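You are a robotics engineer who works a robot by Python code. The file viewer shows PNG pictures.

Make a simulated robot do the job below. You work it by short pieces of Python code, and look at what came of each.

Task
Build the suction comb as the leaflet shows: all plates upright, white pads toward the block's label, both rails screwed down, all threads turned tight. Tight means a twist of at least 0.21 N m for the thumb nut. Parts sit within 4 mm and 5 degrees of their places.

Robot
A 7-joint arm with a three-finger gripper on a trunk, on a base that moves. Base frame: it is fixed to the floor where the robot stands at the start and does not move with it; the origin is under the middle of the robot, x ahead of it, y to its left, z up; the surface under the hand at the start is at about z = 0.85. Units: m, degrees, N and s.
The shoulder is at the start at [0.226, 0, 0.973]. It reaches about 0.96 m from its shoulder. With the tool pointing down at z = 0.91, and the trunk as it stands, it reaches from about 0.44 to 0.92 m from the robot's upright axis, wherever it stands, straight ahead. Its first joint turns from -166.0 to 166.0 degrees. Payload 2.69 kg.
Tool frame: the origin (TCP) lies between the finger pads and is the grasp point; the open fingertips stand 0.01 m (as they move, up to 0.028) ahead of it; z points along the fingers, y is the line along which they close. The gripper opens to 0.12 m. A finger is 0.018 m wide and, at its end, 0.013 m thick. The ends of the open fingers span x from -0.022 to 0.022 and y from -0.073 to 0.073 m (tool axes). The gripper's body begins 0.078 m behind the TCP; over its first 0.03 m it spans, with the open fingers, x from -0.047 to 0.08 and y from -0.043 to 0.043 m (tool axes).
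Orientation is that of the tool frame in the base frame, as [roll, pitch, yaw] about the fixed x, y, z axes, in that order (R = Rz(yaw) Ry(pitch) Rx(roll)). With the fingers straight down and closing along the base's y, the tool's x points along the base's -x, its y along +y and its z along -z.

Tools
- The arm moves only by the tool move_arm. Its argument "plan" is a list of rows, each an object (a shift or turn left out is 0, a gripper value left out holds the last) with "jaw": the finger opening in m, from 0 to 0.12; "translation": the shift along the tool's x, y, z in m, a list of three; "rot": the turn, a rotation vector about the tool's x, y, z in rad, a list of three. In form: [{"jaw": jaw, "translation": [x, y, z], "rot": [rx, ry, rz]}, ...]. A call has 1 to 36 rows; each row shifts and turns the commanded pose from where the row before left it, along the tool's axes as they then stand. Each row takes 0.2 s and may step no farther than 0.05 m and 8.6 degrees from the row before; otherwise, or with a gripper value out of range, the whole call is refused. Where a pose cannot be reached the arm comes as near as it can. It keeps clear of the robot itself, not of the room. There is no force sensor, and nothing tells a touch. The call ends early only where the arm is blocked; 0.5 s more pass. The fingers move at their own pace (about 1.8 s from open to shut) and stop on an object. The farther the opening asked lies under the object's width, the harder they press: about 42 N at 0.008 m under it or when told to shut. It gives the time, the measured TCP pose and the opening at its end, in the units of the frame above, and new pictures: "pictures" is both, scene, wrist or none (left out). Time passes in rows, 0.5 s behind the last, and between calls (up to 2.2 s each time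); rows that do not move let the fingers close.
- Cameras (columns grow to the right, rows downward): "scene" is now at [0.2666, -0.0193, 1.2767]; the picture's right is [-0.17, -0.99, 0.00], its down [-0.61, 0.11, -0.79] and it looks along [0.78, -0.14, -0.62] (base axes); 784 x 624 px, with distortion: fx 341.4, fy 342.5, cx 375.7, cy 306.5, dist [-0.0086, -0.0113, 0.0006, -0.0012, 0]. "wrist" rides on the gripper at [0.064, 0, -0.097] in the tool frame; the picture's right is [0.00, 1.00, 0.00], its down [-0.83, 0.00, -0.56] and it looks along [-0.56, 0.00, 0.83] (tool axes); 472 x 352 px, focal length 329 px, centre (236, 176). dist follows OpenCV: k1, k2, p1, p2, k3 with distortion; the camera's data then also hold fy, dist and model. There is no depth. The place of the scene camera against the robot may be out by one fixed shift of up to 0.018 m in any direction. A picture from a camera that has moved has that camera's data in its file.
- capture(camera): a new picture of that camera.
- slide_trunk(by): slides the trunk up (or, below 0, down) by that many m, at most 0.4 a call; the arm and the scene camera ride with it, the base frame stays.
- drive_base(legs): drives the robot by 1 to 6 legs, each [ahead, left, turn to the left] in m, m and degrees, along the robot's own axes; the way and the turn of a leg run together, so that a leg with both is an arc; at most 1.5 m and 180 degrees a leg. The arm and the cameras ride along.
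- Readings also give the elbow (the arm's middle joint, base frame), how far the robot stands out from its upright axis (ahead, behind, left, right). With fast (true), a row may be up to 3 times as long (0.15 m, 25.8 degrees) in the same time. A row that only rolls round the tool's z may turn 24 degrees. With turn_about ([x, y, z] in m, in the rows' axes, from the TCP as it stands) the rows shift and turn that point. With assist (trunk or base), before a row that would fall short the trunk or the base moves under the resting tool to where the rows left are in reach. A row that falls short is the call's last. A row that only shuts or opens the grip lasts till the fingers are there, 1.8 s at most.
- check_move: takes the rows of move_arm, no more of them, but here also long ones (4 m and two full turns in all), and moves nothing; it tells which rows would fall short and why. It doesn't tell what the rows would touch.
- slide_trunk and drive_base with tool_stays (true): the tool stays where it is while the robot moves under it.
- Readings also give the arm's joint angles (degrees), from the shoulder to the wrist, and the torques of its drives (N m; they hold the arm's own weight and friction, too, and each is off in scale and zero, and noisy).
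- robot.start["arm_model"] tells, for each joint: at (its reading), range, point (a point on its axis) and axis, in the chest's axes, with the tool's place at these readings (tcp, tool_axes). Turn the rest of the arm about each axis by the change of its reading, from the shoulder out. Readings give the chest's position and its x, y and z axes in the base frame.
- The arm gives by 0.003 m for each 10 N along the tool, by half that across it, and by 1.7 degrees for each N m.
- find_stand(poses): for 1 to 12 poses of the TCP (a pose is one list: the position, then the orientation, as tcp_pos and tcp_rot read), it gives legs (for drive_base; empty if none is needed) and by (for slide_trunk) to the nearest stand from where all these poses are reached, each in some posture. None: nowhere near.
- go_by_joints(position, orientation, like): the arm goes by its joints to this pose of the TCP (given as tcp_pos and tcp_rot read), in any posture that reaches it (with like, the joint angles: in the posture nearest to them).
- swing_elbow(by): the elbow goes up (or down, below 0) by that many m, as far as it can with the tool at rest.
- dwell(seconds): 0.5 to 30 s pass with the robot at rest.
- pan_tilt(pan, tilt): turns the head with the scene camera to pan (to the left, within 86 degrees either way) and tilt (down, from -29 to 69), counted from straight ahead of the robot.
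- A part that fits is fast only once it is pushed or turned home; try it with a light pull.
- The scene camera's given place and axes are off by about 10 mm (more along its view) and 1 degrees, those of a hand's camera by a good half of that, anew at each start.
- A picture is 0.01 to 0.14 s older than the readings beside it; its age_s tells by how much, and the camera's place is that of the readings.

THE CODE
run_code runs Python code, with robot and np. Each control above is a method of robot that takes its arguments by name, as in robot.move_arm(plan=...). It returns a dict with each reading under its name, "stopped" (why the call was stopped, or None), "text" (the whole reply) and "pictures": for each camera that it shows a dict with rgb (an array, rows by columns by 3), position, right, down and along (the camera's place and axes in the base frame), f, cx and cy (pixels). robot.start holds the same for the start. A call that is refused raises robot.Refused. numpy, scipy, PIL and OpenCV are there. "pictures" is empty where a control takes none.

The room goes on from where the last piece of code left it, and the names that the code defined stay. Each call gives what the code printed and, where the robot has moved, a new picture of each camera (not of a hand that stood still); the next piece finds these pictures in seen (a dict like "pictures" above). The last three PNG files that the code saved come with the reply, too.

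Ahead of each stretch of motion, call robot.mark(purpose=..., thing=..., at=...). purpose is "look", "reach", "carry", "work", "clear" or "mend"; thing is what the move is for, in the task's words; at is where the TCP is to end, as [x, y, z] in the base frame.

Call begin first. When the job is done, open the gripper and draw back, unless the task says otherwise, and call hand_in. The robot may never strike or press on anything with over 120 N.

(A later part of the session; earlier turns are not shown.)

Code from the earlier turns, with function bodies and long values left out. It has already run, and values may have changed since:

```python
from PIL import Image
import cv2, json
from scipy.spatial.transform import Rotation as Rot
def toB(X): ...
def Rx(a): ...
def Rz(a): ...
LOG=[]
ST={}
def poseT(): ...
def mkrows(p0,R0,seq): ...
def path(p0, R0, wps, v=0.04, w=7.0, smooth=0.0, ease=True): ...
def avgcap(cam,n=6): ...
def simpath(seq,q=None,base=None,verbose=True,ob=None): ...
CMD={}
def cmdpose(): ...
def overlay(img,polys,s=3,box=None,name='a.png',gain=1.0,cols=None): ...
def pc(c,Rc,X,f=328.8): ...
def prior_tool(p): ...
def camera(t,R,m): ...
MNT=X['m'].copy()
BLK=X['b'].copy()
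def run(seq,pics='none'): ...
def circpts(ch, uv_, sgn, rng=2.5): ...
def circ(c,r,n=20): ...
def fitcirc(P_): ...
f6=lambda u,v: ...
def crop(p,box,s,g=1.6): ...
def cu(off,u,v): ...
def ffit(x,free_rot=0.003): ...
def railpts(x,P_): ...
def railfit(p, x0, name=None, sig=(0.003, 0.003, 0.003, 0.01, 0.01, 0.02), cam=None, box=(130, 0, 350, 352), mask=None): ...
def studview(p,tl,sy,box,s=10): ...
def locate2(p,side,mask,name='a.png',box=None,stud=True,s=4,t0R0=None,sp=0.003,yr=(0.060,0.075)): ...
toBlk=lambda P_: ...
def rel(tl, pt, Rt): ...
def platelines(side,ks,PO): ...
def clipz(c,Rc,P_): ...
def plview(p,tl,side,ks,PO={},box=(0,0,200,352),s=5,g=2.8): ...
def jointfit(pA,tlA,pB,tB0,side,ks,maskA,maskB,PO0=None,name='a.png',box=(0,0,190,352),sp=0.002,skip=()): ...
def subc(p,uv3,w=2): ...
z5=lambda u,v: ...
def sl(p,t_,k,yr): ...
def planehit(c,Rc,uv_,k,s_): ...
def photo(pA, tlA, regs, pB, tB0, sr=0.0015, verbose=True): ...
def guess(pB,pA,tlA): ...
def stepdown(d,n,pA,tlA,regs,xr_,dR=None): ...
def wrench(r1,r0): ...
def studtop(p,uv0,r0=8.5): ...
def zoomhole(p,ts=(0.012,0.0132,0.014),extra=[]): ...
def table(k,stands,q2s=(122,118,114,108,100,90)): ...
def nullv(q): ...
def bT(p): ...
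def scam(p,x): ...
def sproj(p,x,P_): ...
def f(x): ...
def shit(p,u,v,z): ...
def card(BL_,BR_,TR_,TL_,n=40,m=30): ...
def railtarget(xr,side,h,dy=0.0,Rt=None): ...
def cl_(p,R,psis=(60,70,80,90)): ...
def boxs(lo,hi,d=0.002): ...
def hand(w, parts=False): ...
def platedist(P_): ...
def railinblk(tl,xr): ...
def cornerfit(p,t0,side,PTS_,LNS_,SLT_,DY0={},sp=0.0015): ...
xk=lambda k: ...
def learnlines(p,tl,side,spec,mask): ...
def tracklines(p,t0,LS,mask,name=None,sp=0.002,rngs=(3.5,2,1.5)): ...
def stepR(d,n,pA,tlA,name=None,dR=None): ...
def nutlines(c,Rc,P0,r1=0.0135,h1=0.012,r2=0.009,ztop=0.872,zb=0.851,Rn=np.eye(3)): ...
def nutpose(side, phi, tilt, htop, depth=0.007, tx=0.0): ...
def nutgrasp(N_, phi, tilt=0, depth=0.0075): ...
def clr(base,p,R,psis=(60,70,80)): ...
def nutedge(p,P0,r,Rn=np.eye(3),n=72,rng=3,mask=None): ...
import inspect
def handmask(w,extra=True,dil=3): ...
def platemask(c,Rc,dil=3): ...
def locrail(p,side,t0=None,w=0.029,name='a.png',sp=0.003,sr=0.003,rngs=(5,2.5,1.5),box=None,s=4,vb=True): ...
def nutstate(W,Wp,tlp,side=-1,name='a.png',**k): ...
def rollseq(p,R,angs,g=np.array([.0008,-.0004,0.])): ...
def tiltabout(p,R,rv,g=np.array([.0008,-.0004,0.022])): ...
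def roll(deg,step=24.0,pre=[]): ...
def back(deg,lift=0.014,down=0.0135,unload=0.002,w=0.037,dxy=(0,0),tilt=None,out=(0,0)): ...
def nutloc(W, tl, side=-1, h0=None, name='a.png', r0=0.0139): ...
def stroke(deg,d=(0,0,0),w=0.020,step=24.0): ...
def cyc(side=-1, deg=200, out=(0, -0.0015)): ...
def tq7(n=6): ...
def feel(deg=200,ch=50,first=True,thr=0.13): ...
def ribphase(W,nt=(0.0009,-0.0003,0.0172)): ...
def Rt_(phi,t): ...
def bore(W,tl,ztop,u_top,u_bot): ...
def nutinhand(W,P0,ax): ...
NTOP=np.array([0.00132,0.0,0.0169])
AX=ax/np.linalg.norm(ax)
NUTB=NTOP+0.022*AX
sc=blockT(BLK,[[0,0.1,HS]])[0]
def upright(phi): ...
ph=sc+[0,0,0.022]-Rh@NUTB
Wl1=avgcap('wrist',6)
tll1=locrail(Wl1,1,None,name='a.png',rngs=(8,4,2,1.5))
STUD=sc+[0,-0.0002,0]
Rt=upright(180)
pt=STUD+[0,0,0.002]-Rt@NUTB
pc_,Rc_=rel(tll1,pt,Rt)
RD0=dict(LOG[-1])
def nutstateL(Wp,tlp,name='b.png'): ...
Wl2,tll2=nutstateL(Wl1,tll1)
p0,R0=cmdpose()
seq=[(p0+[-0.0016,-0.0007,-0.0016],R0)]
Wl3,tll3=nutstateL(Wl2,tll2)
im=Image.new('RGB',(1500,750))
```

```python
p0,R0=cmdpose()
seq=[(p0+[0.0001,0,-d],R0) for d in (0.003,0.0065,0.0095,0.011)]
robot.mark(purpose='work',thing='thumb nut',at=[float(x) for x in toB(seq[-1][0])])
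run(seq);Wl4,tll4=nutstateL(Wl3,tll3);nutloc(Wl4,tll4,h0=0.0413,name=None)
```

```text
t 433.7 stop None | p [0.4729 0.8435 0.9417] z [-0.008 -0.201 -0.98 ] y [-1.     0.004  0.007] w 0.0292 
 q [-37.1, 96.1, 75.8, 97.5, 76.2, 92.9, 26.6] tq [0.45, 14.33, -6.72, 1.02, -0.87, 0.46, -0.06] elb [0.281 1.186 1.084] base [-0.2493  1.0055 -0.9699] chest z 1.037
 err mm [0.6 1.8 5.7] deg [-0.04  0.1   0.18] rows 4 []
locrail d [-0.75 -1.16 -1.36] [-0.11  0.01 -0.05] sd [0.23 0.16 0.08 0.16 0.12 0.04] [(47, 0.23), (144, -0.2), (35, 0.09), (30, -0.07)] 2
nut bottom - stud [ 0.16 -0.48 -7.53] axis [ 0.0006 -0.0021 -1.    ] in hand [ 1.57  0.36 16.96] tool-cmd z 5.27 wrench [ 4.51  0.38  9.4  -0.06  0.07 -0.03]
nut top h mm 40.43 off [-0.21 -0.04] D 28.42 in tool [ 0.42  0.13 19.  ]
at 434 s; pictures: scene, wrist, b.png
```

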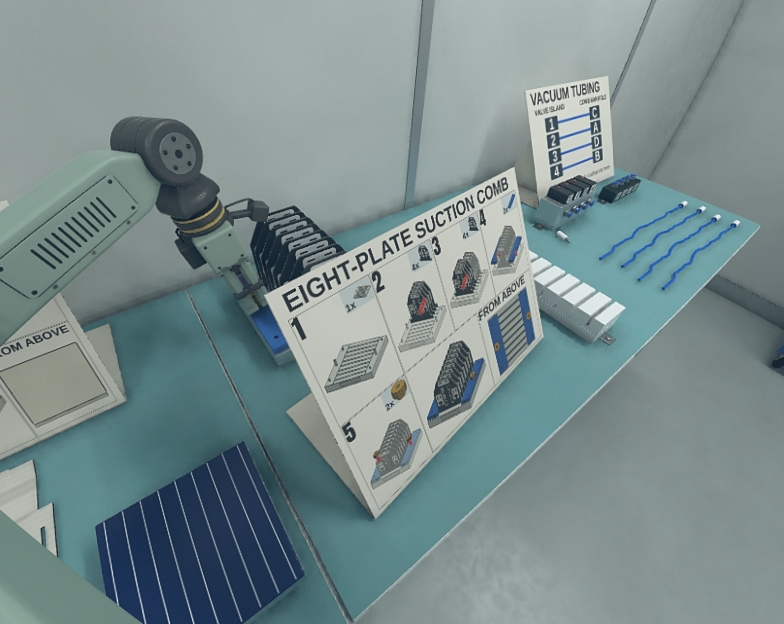

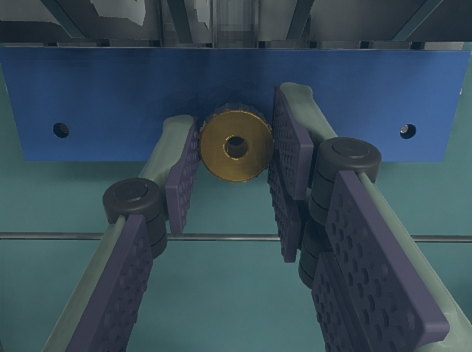

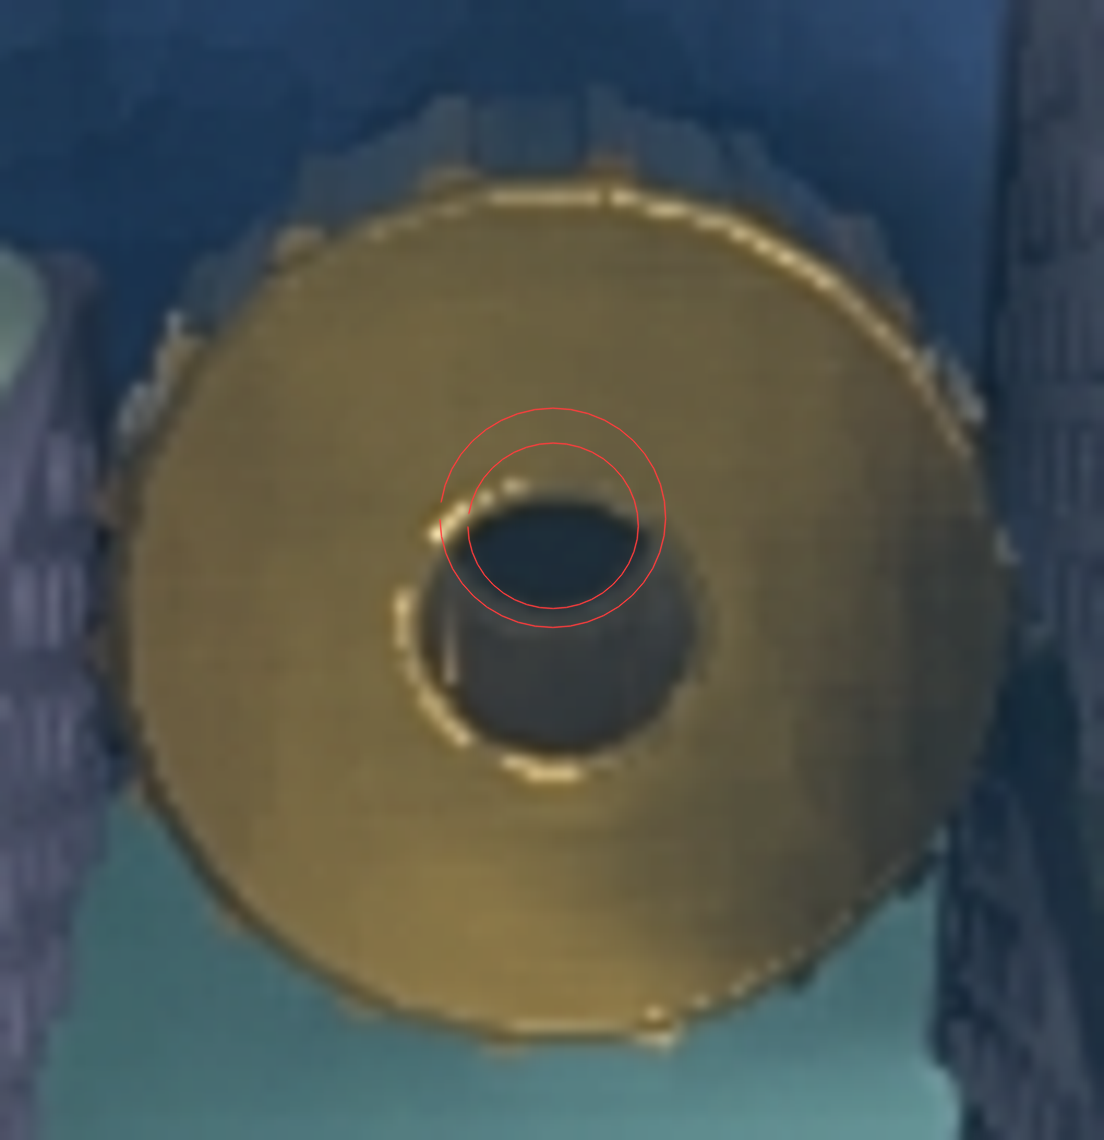

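```python
print(ST['r']["joints allow a turn about the tool's z of"],[ (j['range']) for j in robot.start['arm_model']['joints']] if 'joints' in robot.start['arm_model'] else robot.start['arm_model'])
gp=NTOP+0.0045*AX;p0,R0=cmdpose();tm,Rm=tll4
def Rl(phi,t,o): return Rz(BLK[3])@Rx(np.radians(-o))@Rt_(phi,t)
keys=[(180,12,0),(173,12,0),(165,12,0),(158,10.5,0),(151,8.2,0.1),(144,5.8,0.3),(137,3.4,0.5),(130,1.2,0.7),(122,0,0.9)]
seq=[];chk=[]
for i,(ph_,t_,o_) in enumerate(keys[1:]):
    Rn=Rl(ph_,t_,o_);D=Rn@Rl(180,12,0).T if i<1 else Rn@Rm.T
    dz=np.array([0,0,0.0012*(i+1)/8])
    seq.append((p0+R0@gp-D@R0@gp+dz,D@R0));chk.append((tm+Rm@gp-D@Rm@gp,D@Rm))
print([round(float(np.degrees(np.linalg.norm(r['rot']))),1) for r in mkrows(p0,R0,seq)])
full=chk+rollseq(*chk[-1],np.arange(10,81,10));Hp=hand(0.0292,True)
for k in Hp: print(k,[round(float(platedist(Hp[k]@s[1].T+s[0]).min())*1000,1) for s in full])
simpath(seq+[(seq[-1][0],seq[-1][1]@Rz(np.radians(a))) for a in (20,40,60,70,80)]);
c,Rc=camera(*tll4,MNT);Image.fromarray(plview(Wl4,tll4,1,[2,3,4,5,6,7],box=(0,0,472,70),s=4,g=2.5)).save('a.png')
```

```text
[140.0, -210.0] {'at': [-39.43, 110.82, 52.48, 113.5, 53.28, 112.32, 91.32], 'range': [[-164.0, 164.0], [-66.0, 124.0], [-147.0, 147.0], [2.0, 147.0], [-164.0, 164.0], [-115.0, 115.0], [-172.0, 172.0]], 'point': [[0.1, 0.0, 0.1], [0.1, 0.0, 0.0], [0.178, 0.0641, 0.0384], [0.3718, 0.1873, 0.148], [0.4023, 0.0894, 0.2114], [0.4073, -0.137, 0.3044], [0.4073, -0.137, 0.2344]], 'axis': [[0.0, 0.0, -1.0], [0.6352, -0.7724, 0.0], [0.7219, 0.5937, 0.3555], [0.6046, -0.2913, -0.7414], [0.0208, -0.9247, 0.3802], [0.9997, 0.0225, 0.0], [0.0, -0.0004, -1.0]], 'slides': [False, False, False, False, False, False, False], 'tcp': [0.4073, -0.1371, 0.069], 'tool_axes': [[-1.0, 0.0005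, 0.0], [0.0005, 1.0, -0.0004], [0.0, -0.0004, -1.0]]}
[7.0, 8.0, 7.2, 7.3, 7.3, 7.4, 7.3, 8.1]
T [24.5, 21.8, 18.9, 15.7, 12.8, 10.5, 5.4, 2.6, 3.3, 3.2, 2.3, 3.1, 3.5, 2.6, 3.8, 9.1]
F1 [16.2, 19.5, 22.6, 25.9, 28.5, 31.3, 34.4, 38.0, 42.7, 47.3, 50.7, 52.3, 52.5, 51.7, 50.6, 49.2]
F2 [41.1, 43.0, 44.7, 46.4, 47.9, 49.2, 50.3, 51.3, 52.3, 52.6, 51.5, 48.9, 44.5, 39.9, 35.3, 31.0]
palm [49.8, 44.5, 38.0, 31.4, 26.7, 20.1, 17.4, 16.8, 16.8, 20.7, 23.8, 22.2, 18.0, 16.1, 17.7, 16.4]
box [106.7, 102.5, 96.7, 90.0, 83.1, 76.4, 70.3, 65.0, 59.3, 53.9, 49.2, 43.1, 36.0, 30.6, 28.1, 25.3]
cam [23.4, 24.2, 22.0, 19.3, 17.9, 15.0, 12.9, 12.2, 22.4, 33.2, 46.0, 55.1, 62.8, 70.6, 78.4, 85.2]
0 [0.473 0.842 0.936] [-36.  95.  76.  96.  76.  94.  34.] err 0.0000 E [0.286 1.181 1.078] [0.173 0.168 0.125 0.153]
1 [0.473 0.841 0.936] [-36.  95.  76.  95.  76.  96.  42.] err 0.0000 E [0.289 1.177 1.076] [0.171 0.165 0.122 0.153]
2 [0.474 0.841 0.937] [-34.  95.  76.  94.  76.  97.  49.] err 0.0000 E [0.293 1.169 1.078] [0.169 0.163 0.123 0.158]
3 [0.474 0.84  0.937] [-33.  96.  76.  93.  77.  99.  56.] err 0.0000 E [0.297 1.161 1.082] [0.166 0.162 0.127 0.166]
4 [0.474 0.839 0.937] [-32.  97.  77.  93.  78. 100.  62.] err 0.0000 E [0.299 1.155 1.085] [0.164 0.161 0.132 0.174]
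5 [0.473 0.838 0.937] [-31.  97.  77.  93.  79. 101.  68.] err 0.0000 E [0.3   1.151 1.089] [0.163 0.161 0.135 0.169]
6 [0.473 0.838 0.938] [-31.  98.  77.  94.  80. 101.  74.] err 0.0000 E [0.301 1.149 1.091] [0.162 0.162 0.13  0.163]
7 [0.472 0.837 0.938] [-31.  97.  77.  95.  81. 101.  82.] err 0.0000 E [0.301 1.149 1.091] [0.162 0.162 0.127 0.16 ]
8 [0.472 0.837 0.938] [-31.  97.  76.  95.  82. 102. 101.] err 0.0000 E [0.302 1.149 1.086] [0.161 0.159 0.127 0.16 ]
9 [0.472 0.837 0.938] [-30.  96.  76.  95.  83. 103. 121.] err 0.0000 E [0.303 1.148 1.082] [0.161 0.156 0.127 0.16 ]
10 [0.472 0.837 0.938] [-30.  95.  75.  95.  83. 104. 141.] err 0.0000 E [0.304 1.147 1.078] [0.16  0.154 0.127 0.16 ]
11 [0.472 0.837 0.938] [-30.  95.  75.  95.  84. 104. 151.] err 0.0000 E [0.304 1.147 1.076] [0.16  0.153 0.127 0.16 ]
12 [0.472 0.837 0.938] [-30.  95.  74.  95.  84. 104. 161.] err 0.0000 E [0.304 1.146 1.075] [0.159 0.152 0.127 0.16 ]
at 434 s; pictures: a.png
```

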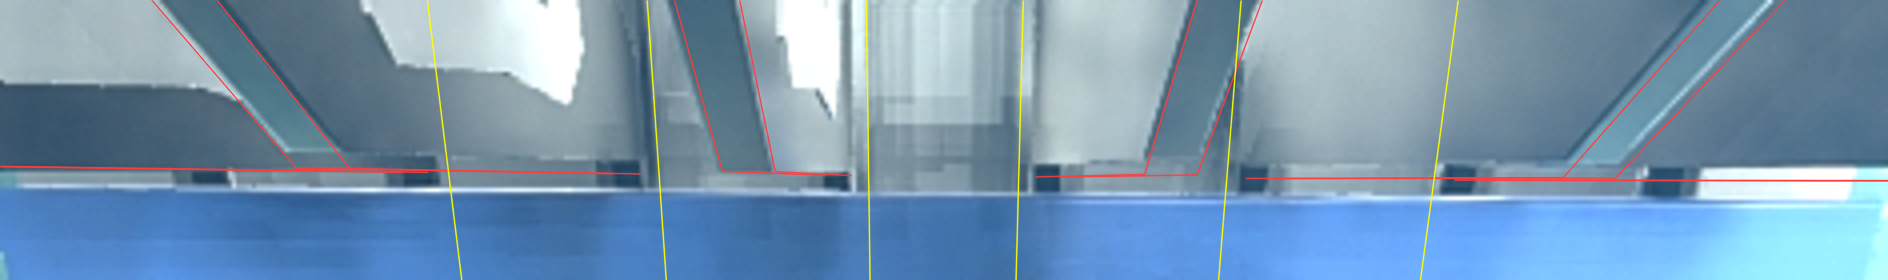

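```python
keys=[(180,12,0),(173,12,0),(165,12,0),(158,10.5,0),(151,8.2,0.2),(144,5.8,0.5),(137,3.4,0.8),(130,1.2,1.1),(122,0,1.3)]
seq=[]
for i,(ph_,t_,o_) in enumerate(keys[1:]):
    Rn=Rl(ph_,t_,o_);D=Rn@Rl(180,12,0).T if i<1 else Rn@Rm.T
    seq.append((p0+R0@gp-D@R0@gp+[0,0,0.0012*(i+1)/8],D@R0))
robot.mark(purpose='work',thing='thumb nut',at=[float(x) for x in toB(seq[-1][0])])
run(seq);print(wrench(LOG[-1],RD0))
Wl5=avgcap('wrist',6);tll5=locrail(Wl5,1,guess(Wl5,Wl4,tll4),name='a.png',s=3);print(toBlk(tll5[0]),tll5[1][:,2].round(4))
Hp=hand(0.0292,True);print([round(float(platedist(Hp['T']@s[1].T+s[0]).min())*1000,1) for s in rollseq(*tll5,np.arange(0,81,10))])
```

```text
t 435.9 stop None | p [0.4711 0.8382 0.9414] z [ 0.009 -0.019 -1.   ] y [-0.524  0.851 -0.021] w 0.0292 
 q [-31.6, 99.3, 78.4, 95.5, 79.5, 99.3, 81.7] tq [-0.39, 15.73, -9.16, -0.77, -0.06, 0.08, 0.05] elb [0.299 1.154 1.103] base [-0.2494  1.0055 -0.9699] chest z 1.0383
 err mm [-1.2  0.5  3.7] deg [-0.07 -0.03  0.1 ] rows 8 []
[ 0.65 -0.65  4.33 -0.19  0.1   0.1 ]
locrail d [0.01 1.56 0.21] [ 0.   -0.04  0.21] sd [3.   0.15 0.26 0.17 0.16 0.09] [(52, -0.01), (30, 0.01)] 0
[[-0.0008  0.1002  0.0588]] [ 0.0092 -0.0276 -0.9996]
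[3.1, 3.9, 3.9, 2.4, 3.1, 3.1, 2.3, 4.7, 10.1]
at 436 s; pictures: scene, wrist, a.png
```

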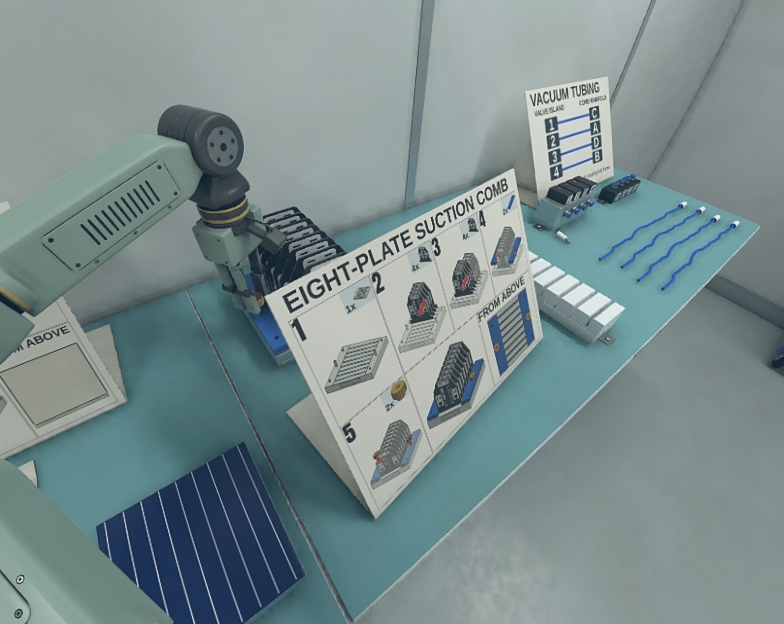

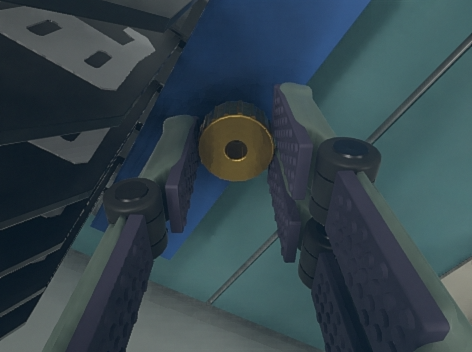

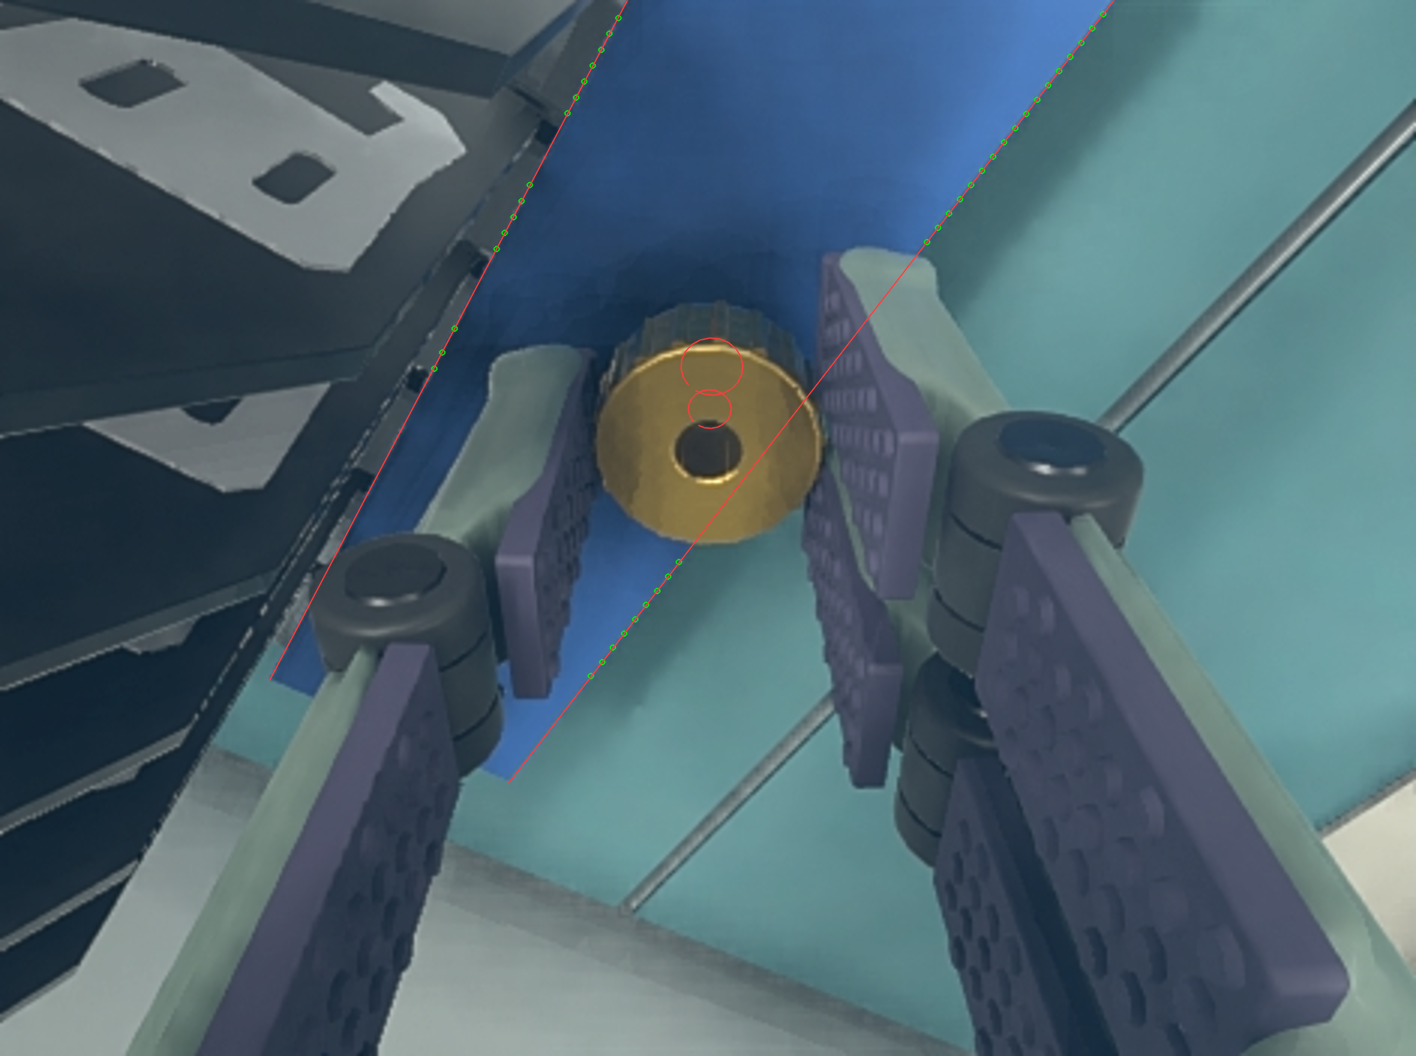

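```python
robot.mark(purpose='work',thing='thumb nut',at=[float(x) for x in toB(cmdpose()[0])])
roll(82,21)
Wl6=avgcap('wrist',5);tll6=locrail(Wl6,1,guess(Wl6,Wl5,tll5),name='a.png',s=3);print(toBlk(tll6[0]),tll6[1][:,2].round(4),(tll6[0]-cmdpose()[0]).round(4))
Hp=hand(0.037,True)
print('open here',{k:round(float(platedist(v@tll6[1].T+tll6[0]).min())*1000,1) for k,v in Hp.items()})
print('lifted',[round(float(min(platedist(v@s[1].T+s[0]).min() for v in Hp.values()))*1000,1) for s in rollseq(tll6[0]+[0,0.0015,0.013],tll6[1],-np.arange(0,161,10))])
for dz in (0,-0.005):
    s=rollseq(tll6[0]+[0,0,dz],tll6[1],[-160])[0];print('down',dz,{k:round(float(platedist(v@s[1].T+s[0]).min())*1000,1) for k,v in Hp.items()})
```

```text
t 437.1 stop None | p [0.471  0.8387 0.94  ] z [ 0.002 -0.016 -1.   ] y [ 0.775  0.632 -0.009] w 0.0292 
 q [-31.2, 98.7, 77.4, 95.1, 79.9, 100.7, 164.2] tq [0.24, 17.01, -10.01, -1.27, 0.45, -0.6, 0.03] elb [0.299 1.155 1.097] base [-0.2494  1.0055 -0.9699] chest z 1.0353
 err mm [-1.2  1.1  2.3] deg [ 0.07  0.39 -0.31] [] wrench [-2.57  2.01  2.03 -0.48  0.11  0.08]
locrail d [-0.   -0.61  1.15] [-0.    0.06  0.44] sd [3.   0.19 0.32 0.17 0.17 0.14] [(47, -0.0), (39, -0.01)] 0
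[[-0.0019  0.1006  0.0591]] [ 0.0036 -0.0238 -0.9997] [-0.0015  0.0011  0.0038]
open here {'T': 10.0, 'F1': 53.0, 'F2': 34.2, 'palm': 18.9, 'box': 25.4, 'cam': 88.3}
lifted [14.0, 9.5, 7.4, 8.0, 8.5, 7.7, 7.9, 9.6, 8.8, 9.3, 12.3, 17.1, 22.4, 22.1, 17.2, 12.5, 11.1]
down 0 {'T': 35.7, 'F1': 4.8, 'F2': 29.2, 'palm': 25.0, 'box': 87.7, 'cam': 11.6}
down -0.005 {'T': 35.7, 'F1': 4.6, 'F2': 29.2, 'palm': 22.5, 'box': 85.2, 'cam': 6.7}
at 437 s; pictures: scene, wrist, a.png
```

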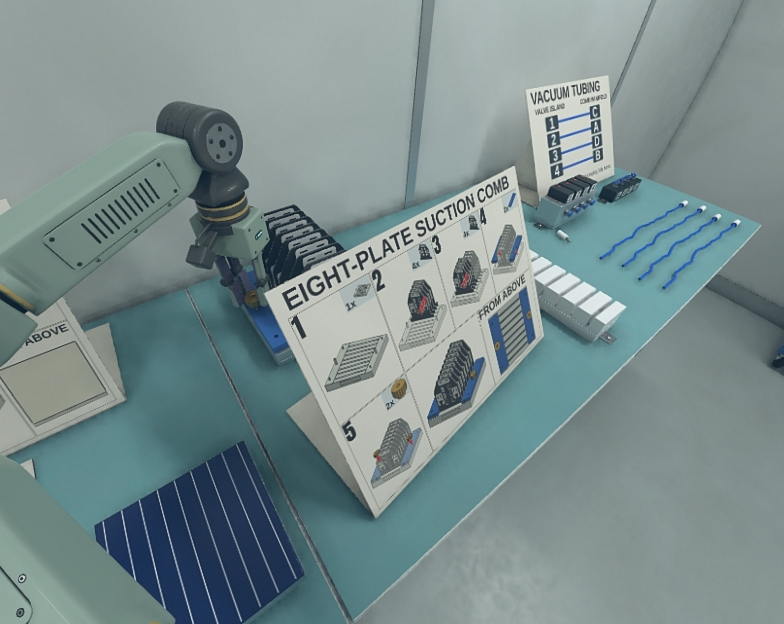

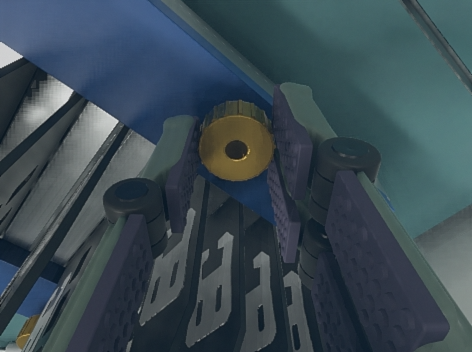

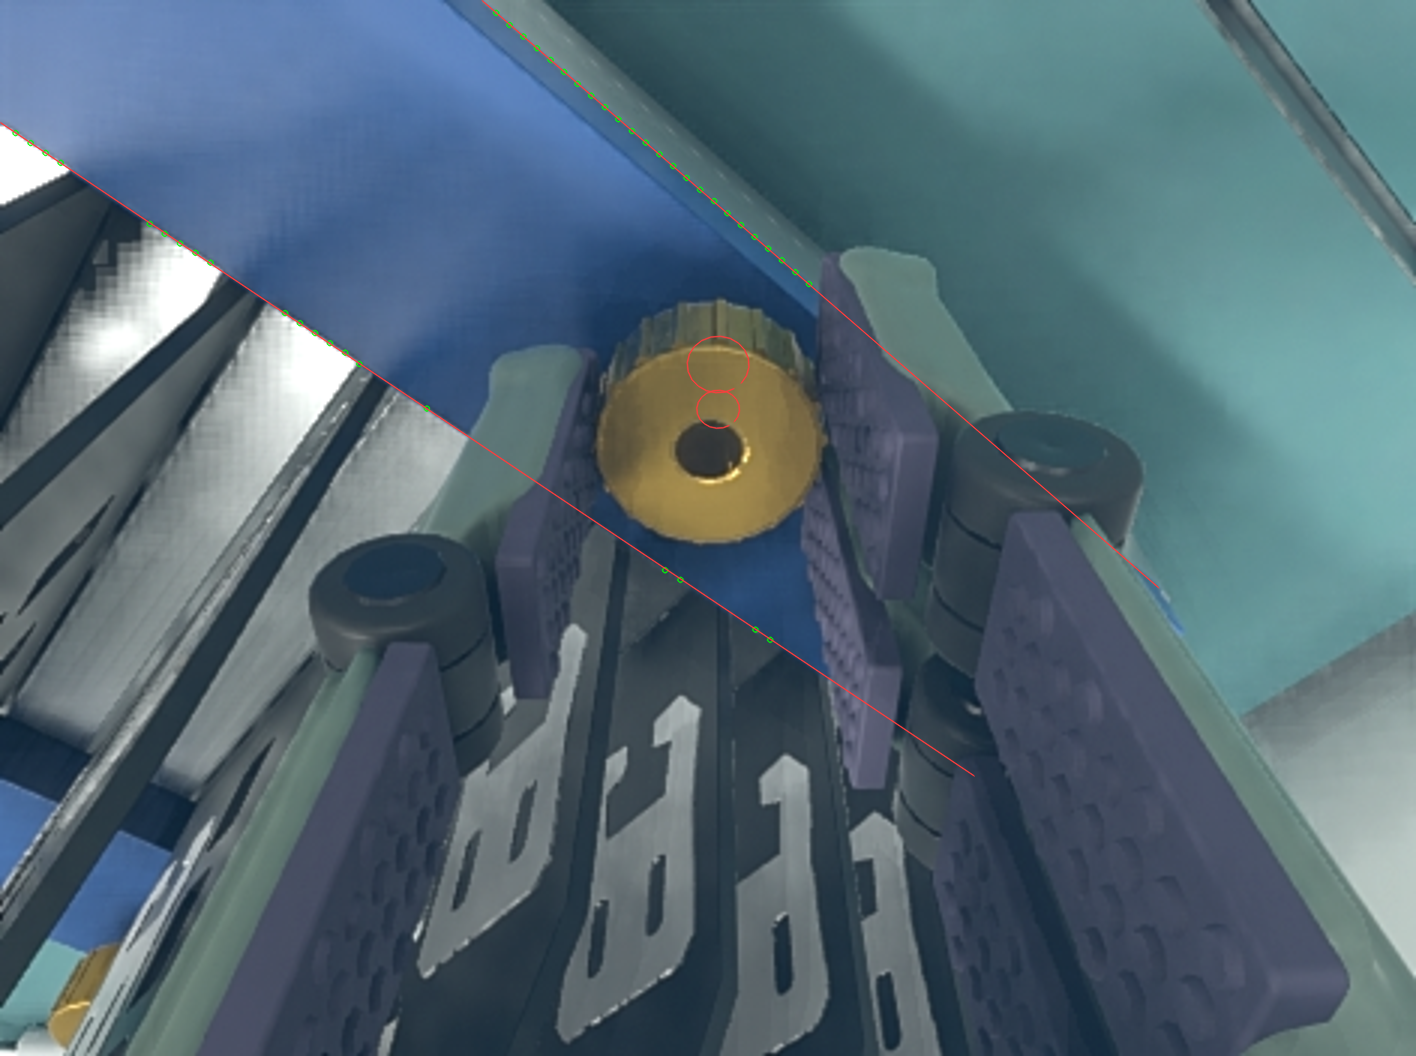

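```python
robot.mark(purpose='work',thing='thumb nut',at=[float(x) for x in toB(cmdpose()[0])])
back(160,unload=0.001,lift=0.013,down=0.0132,out=(0,0.0015),dxy=(0.0002,0.0003))
W=avgcap('wrist',6);tl=locrail(W,1,guess(W,Wl4,tll4),w=0.037,name='b.png',s=3);h,nt=nutloc(W,tl,h0=0.041);print(tl[1][:,2].round(4))
CY={'W':W,'tl':tl,'h':h,'nt':nt,'n':1}
Hp=hand(0.037,True);print({k:round(float(platedist(v@tl[1].T+tl[0]).min())*1000,1) for k,v in Hp.items()})
```

```text
t 439.8 stop None | p [0.4722 0.8385 0.9404] z [ 0.008 -0.018 -1.   ] y [-0.943 -0.333 -0.002] w 0.0372 
 q [-32.6, 107.5, 85.5, 95.4, 72.2, 91.5, 5.8] tq [-0.19, 16.79, -10.15, -2.52, -0.05, 0.02, 0.03] elb [0.285 1.15  1.146] base [-0.2493  1.0055 -0.9699] chest z 1.0367
 err mm [-0.3  0.5  1.9] deg [ 0.    0.05 -0.09] [] wrench [-0.67  0.47 -0.81 -0.49 -0.19  0.08]
locrail d [0.05 0.15 0.36] [ 0.02 -0.05  0.09] sd [0.25 0.19 0.12 0.17 0.14 0.12] [(49, 0.06), (7, -0.01), (8, -0.03)] 1
nut top h mm 40.59 off [-0.13 -0.05] D 27.85 in tool [-0.33 -1.24 17.59]
[ 0.0091 -0.0243 -0.9997]
{'T': 33.9, 'F1': 4.3, 'F2': 27.1, 'palm': 22.9, 'box': 85.5, 'cam': 10.7}
at 440 s; pictures: scene, wrist, b.png, a.png
```

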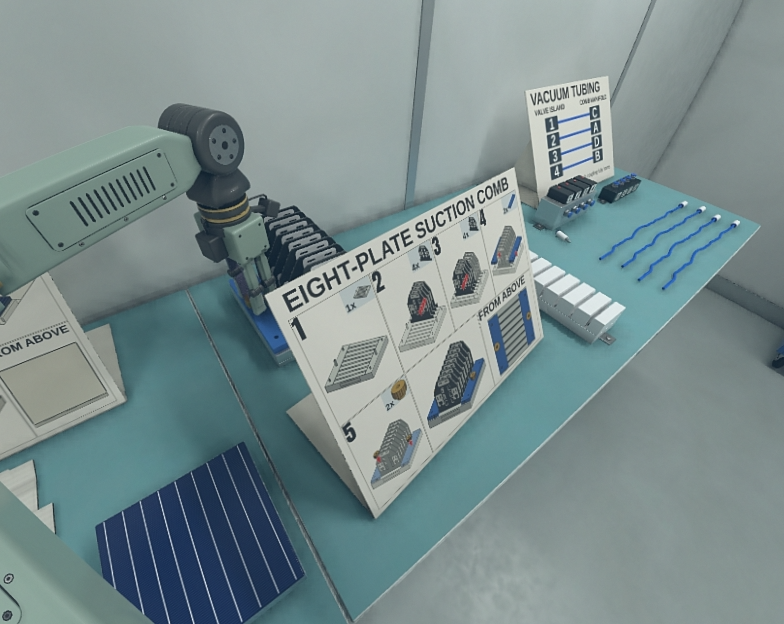

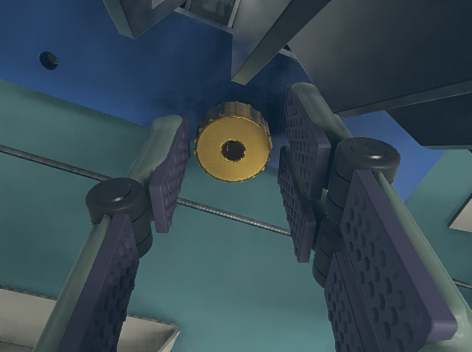

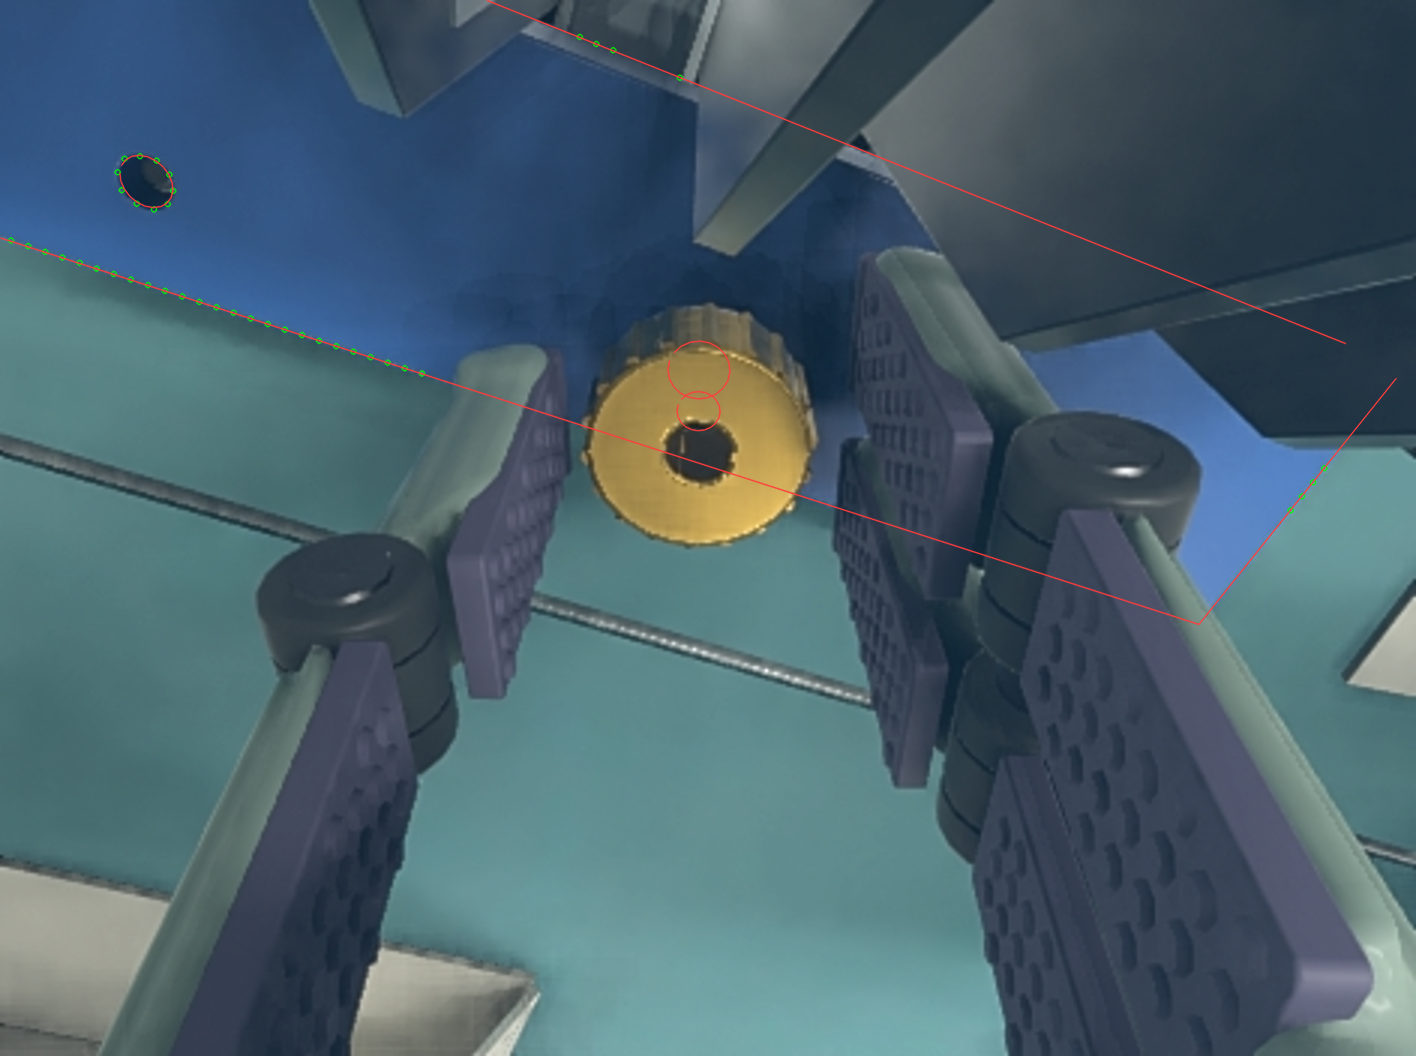

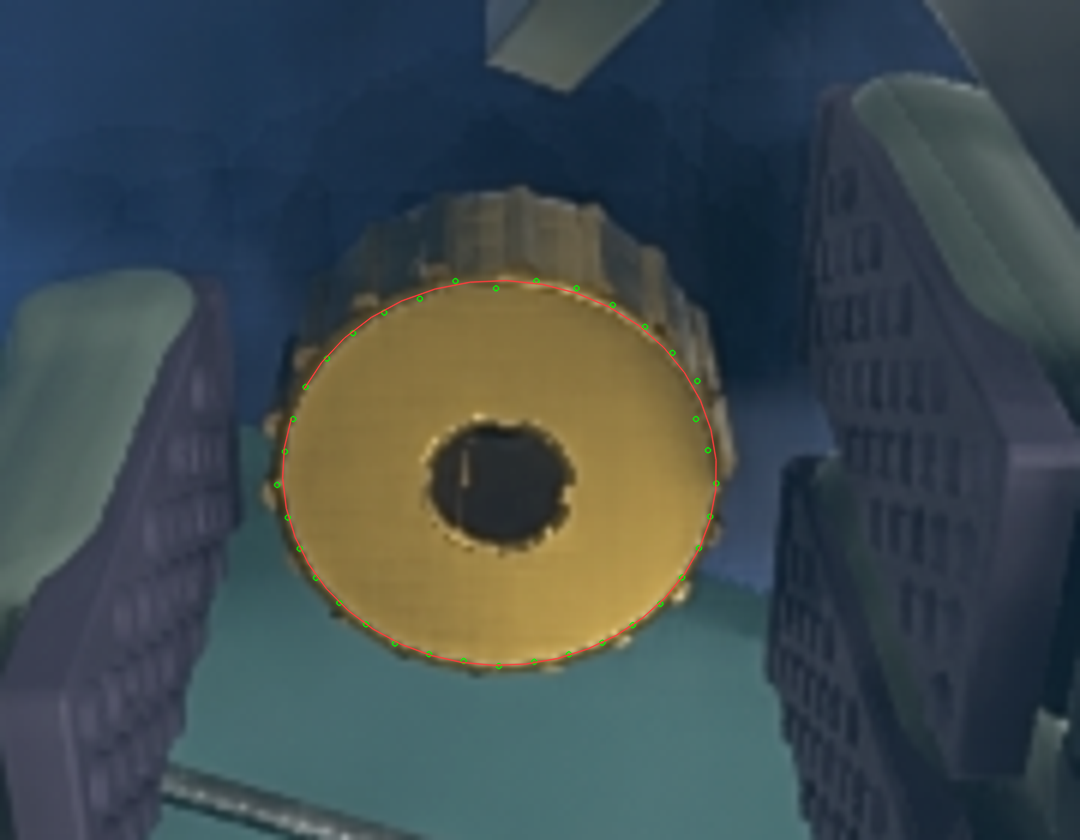

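```python
def cycL(deg=160,d=(0,0,0)):
    robot.mark(purpose='work',thing='thumb nut',at=[float(x) for x in toB(cmdpose()[0]+np.array(d))])
    stroke(deg,d);CY['n']+=1
    tq=LOG[-1]['joint torques'][6];p,R=poseT();lag=np.degrees(Rot.from_matrix(R@CMD['R'].T).as_rotvec())[2]
    print('STROKE',CY['n'],'tq7',tq,'lag',round(lag,2))
    if abs(tq)>0.14 or lag>0.6: return False
    e=CY['tl'][1]@(CY['nt']-[0.0008,-0.0003,0.0178])-np.array(d);e[2]-=0.00125*deg/360;e[:2]=np.clip(0.5*e[:2],-0.0008,0.0008);e[2]=np.clip(e[2],-0.0013,0.0003)
    back(deg,unload=0.0,lift=0.013,down=0.013-e[2],out=(0,0.0015),dxy=e[:2])
    W=avgcap('wrist',5);tl=locrail(W,1,guess(W,CY['W'],CY['tl']),w=0.037,name=None,vb=False);h,nt=nutloc(W,tl,h0=CY['h']-0.00055,name=None);CY.update(W=W,tl=tl,h=h,nt=nt)
    print('   F1 clearance',round(float(platedist(hand(0.037,True)['F1']@tl[1].T+tl[0]).min())*1000,1))
    return True
e=CY['tl'][1]@(CY['nt']-[0.0008,-0.0003,0.0178]);print(e)
ok=cycL(160,(0.7*e[0],0.7*e[1],-0.0003))
if ok: ok=cycL()
```

```text
[0.0005 0.0014 0.0002]
t 442.8 stop None | p [0.4728 0.8394 0.9373] z [ 0.001 -0.013 -1.   ] y [ 0.774  0.634 -0.007] w 0.0289 
 q [-31.1, 97.7, 77.0, 95.2, 80.8, 101.4, 163.8] tq [0.56, 20.95, -13.17, -2.0, 0.55, -0.54, -0.06] elb [0.299 1.151 1.094] base [-0.2494  1.0055 -0.9699] chest z 1.0366
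 err mm [-0.   0.5 -0.9] deg [ 0.29  0.44 -0.21] [] wrench [-4.68  3.66 -7.7  -1.02 -0.33 -0.01]
STROKE 2 tq7 -0.06 lag -0.21
t 446.6 stop None | p [0.4731 0.8398 0.9402] z [ 0.01  -0.017 -1.   ] y [-0.942 -0.334 -0.003] w 0.0372 
 q [-33.0, 110.7, 88.1, 95.4, 69.3, 88.8, 7.1] tq [0.03, 16.48, -9.98, -2.85, -0.03, -0.02, -0.05] elb [0.279 1.149 1.166] base [-0.2493  1.0055 -0.9699] chest z 1.0348
 err mm [0.2 0.7 2.1] deg [ 0.03 -0.04  0.01] [] wrench [-0.22  0.92 -0.67 -0.57 -0.05 -0.01]
nut top h mm 37.93 off [-0.24 -0.04] D 27.65 in tool [-0.06 -4.04 22.27]
   F1 clearance 2.0
t 449.8 stop None | p [0.4739 0.8379 0.9392] z [ 0.003 -0.018 -1.   ] y [ 0.772  0.635 -0.009] w 0.0289 
 q [-31.4, 99.0, 77.8, 95.2, 79.6, 100.2, 164.1] tq [-0.2, 20.34, -12.53, -1.58, 0.23, 0.07, -0.08] elb [0.3   1.151 1.1  ] base [-0.2493  1.0055 -0.9699] chest z 1.0348
 err mm [ 1.  -1.2  1.1] deg [-0.01  0.33 -0.11] [] wrench [-1.21  1.02 -6.49 -0.83 -0.06 -0.03]
STROKE 3 tq7 -0.08 lag -0.11
t 453.5 stop None | p [0.4742 0.8412 0.9389] z [ 0.009 -0.021 -1.   ] y [-0.943 -0.333 -0.002] w 0.0372 
 q [-33.1, 108.2, 86.1, 95.4, 71.5, 90.7, 6.7] tq [-0.08, 16.8, -10.22, -2.5, -0.03, -0.03, -0.03] elb [0.283 1.153 1.154] base [-0.2493  1.0055 -0.9699] chest z 1.0369
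 err mm [0.5 1.3 2.1] deg [-0.19 -0.02 -0.09] [] wrench [-0.1   0.63 -0.79 -0.49 -0.02  0.02]
nut top h mm 37.1 off [-0.49 -0.01] D 27.34 in tool [ 1.   -2.7  22.07]
   F1 clearance 3.8
at 454 s; pictures: scene, wrist
```

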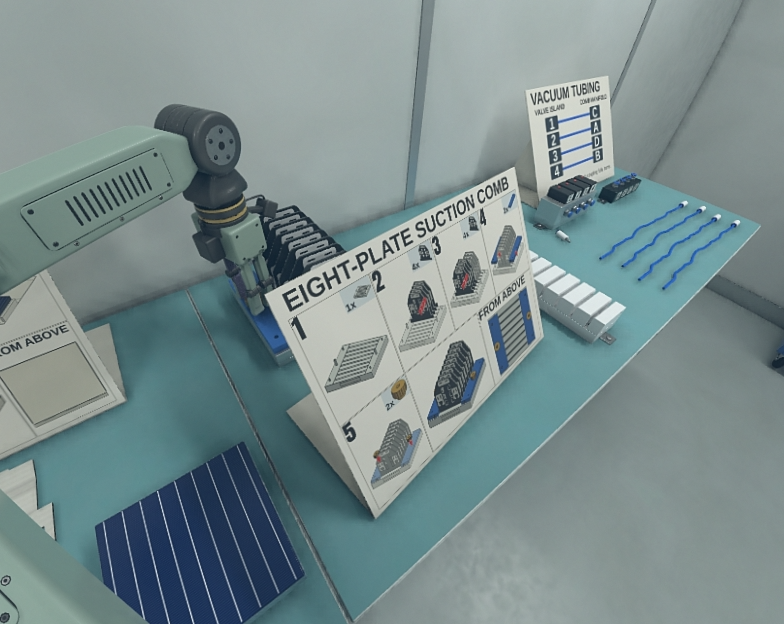

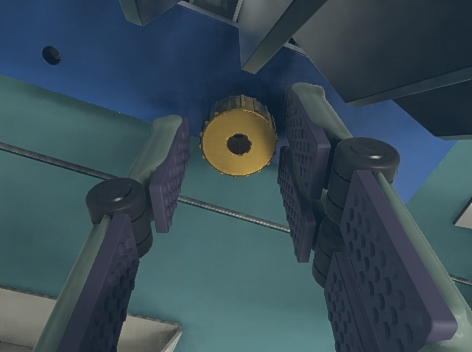

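```python
W=CY['W'];c,Rc=camera(*CY['tl'],MNT)
print(CY['tl'][0]-prior_tool(W)[0],tll4[0]-prior_tool(Wl4)[0],tll1[0]-prior_tool(Wl1)[0])
src=inspect.getsource(locrail).replace("            if vis: sg=sg*[1,1,0]\n","            if vis and i==1: continue\n            if vis: sg=sg*[1,1,0]\n").replace("u_=circpts(img[...,2]-img[...,0],u0,1,min(rng,3.5))","uu=blob(img,uc) if rng>=4 else uc;u_=circpts(img[...,2]-img[...,0],u0-uc+uu,1,min(rng,3.0))")
def blob(img,uc,r=16):
    x0,y0=int(uc[0])-r,int(uc[1])-r;x0=max(x0,0);y0=max(y0,0);a=(img[...,2]-img[...,0])[y0:y0+2*r,x0:x0+2*r];m=a<0.62*np.percentile(a,70)
    n,lab,st,ce=cv2.connectedComponentsWithStats(m.astype(np.uint8))
    ok=[i for i in range(1,n) if 60<st[i,4]<500]
    if not ok: return uc
    i=min(ok,key=lambda i:np.linalg.norm(ce[i]+[x0,y0]-uc));return ce[i]+[x0,y0]
exec(src)
tl=locrail(W,1,guess(W,Wl4,tll4),w=0.037,name='b.png',s=3);h,nt=nutloc(W,tl,h0=0.0397);print(tl[0]-prior_tool(W)[0],tl[1][:,2])
print({k:round(float(platedist(v@tl[1].T+tl[0]).min())*1000,1) for k,v in hand(0.037,True).items()})
```

```text
[-0.0054 -0.0029  0.0027] [-0.0003 -0.0011  0.    ] [-0.0002 -0.0008  0.0006]
locrail d [-1.17  0.44  1.1 ] [0.02 0.   0.  ] sd [0.28 0.27 0.16 0.17 0.16 0.14] [(50, 0.04), (13, -0.0)] 1
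nut top h mm 39.33 off [-0.22 -0.06] D 27.99 in tool [ 2.2   0.89 18.2 ]
[-0.0015 -0.0007  0.0011] [ 0.009  -0.028  -0.9996]
{'T': 37.1, 'F1': 7.3, 'F2': 30.4, 'palm': 25.8, 'box': 88.3, 'cam': 10.3}
at 454 s; pictures: b.png, a.png
```

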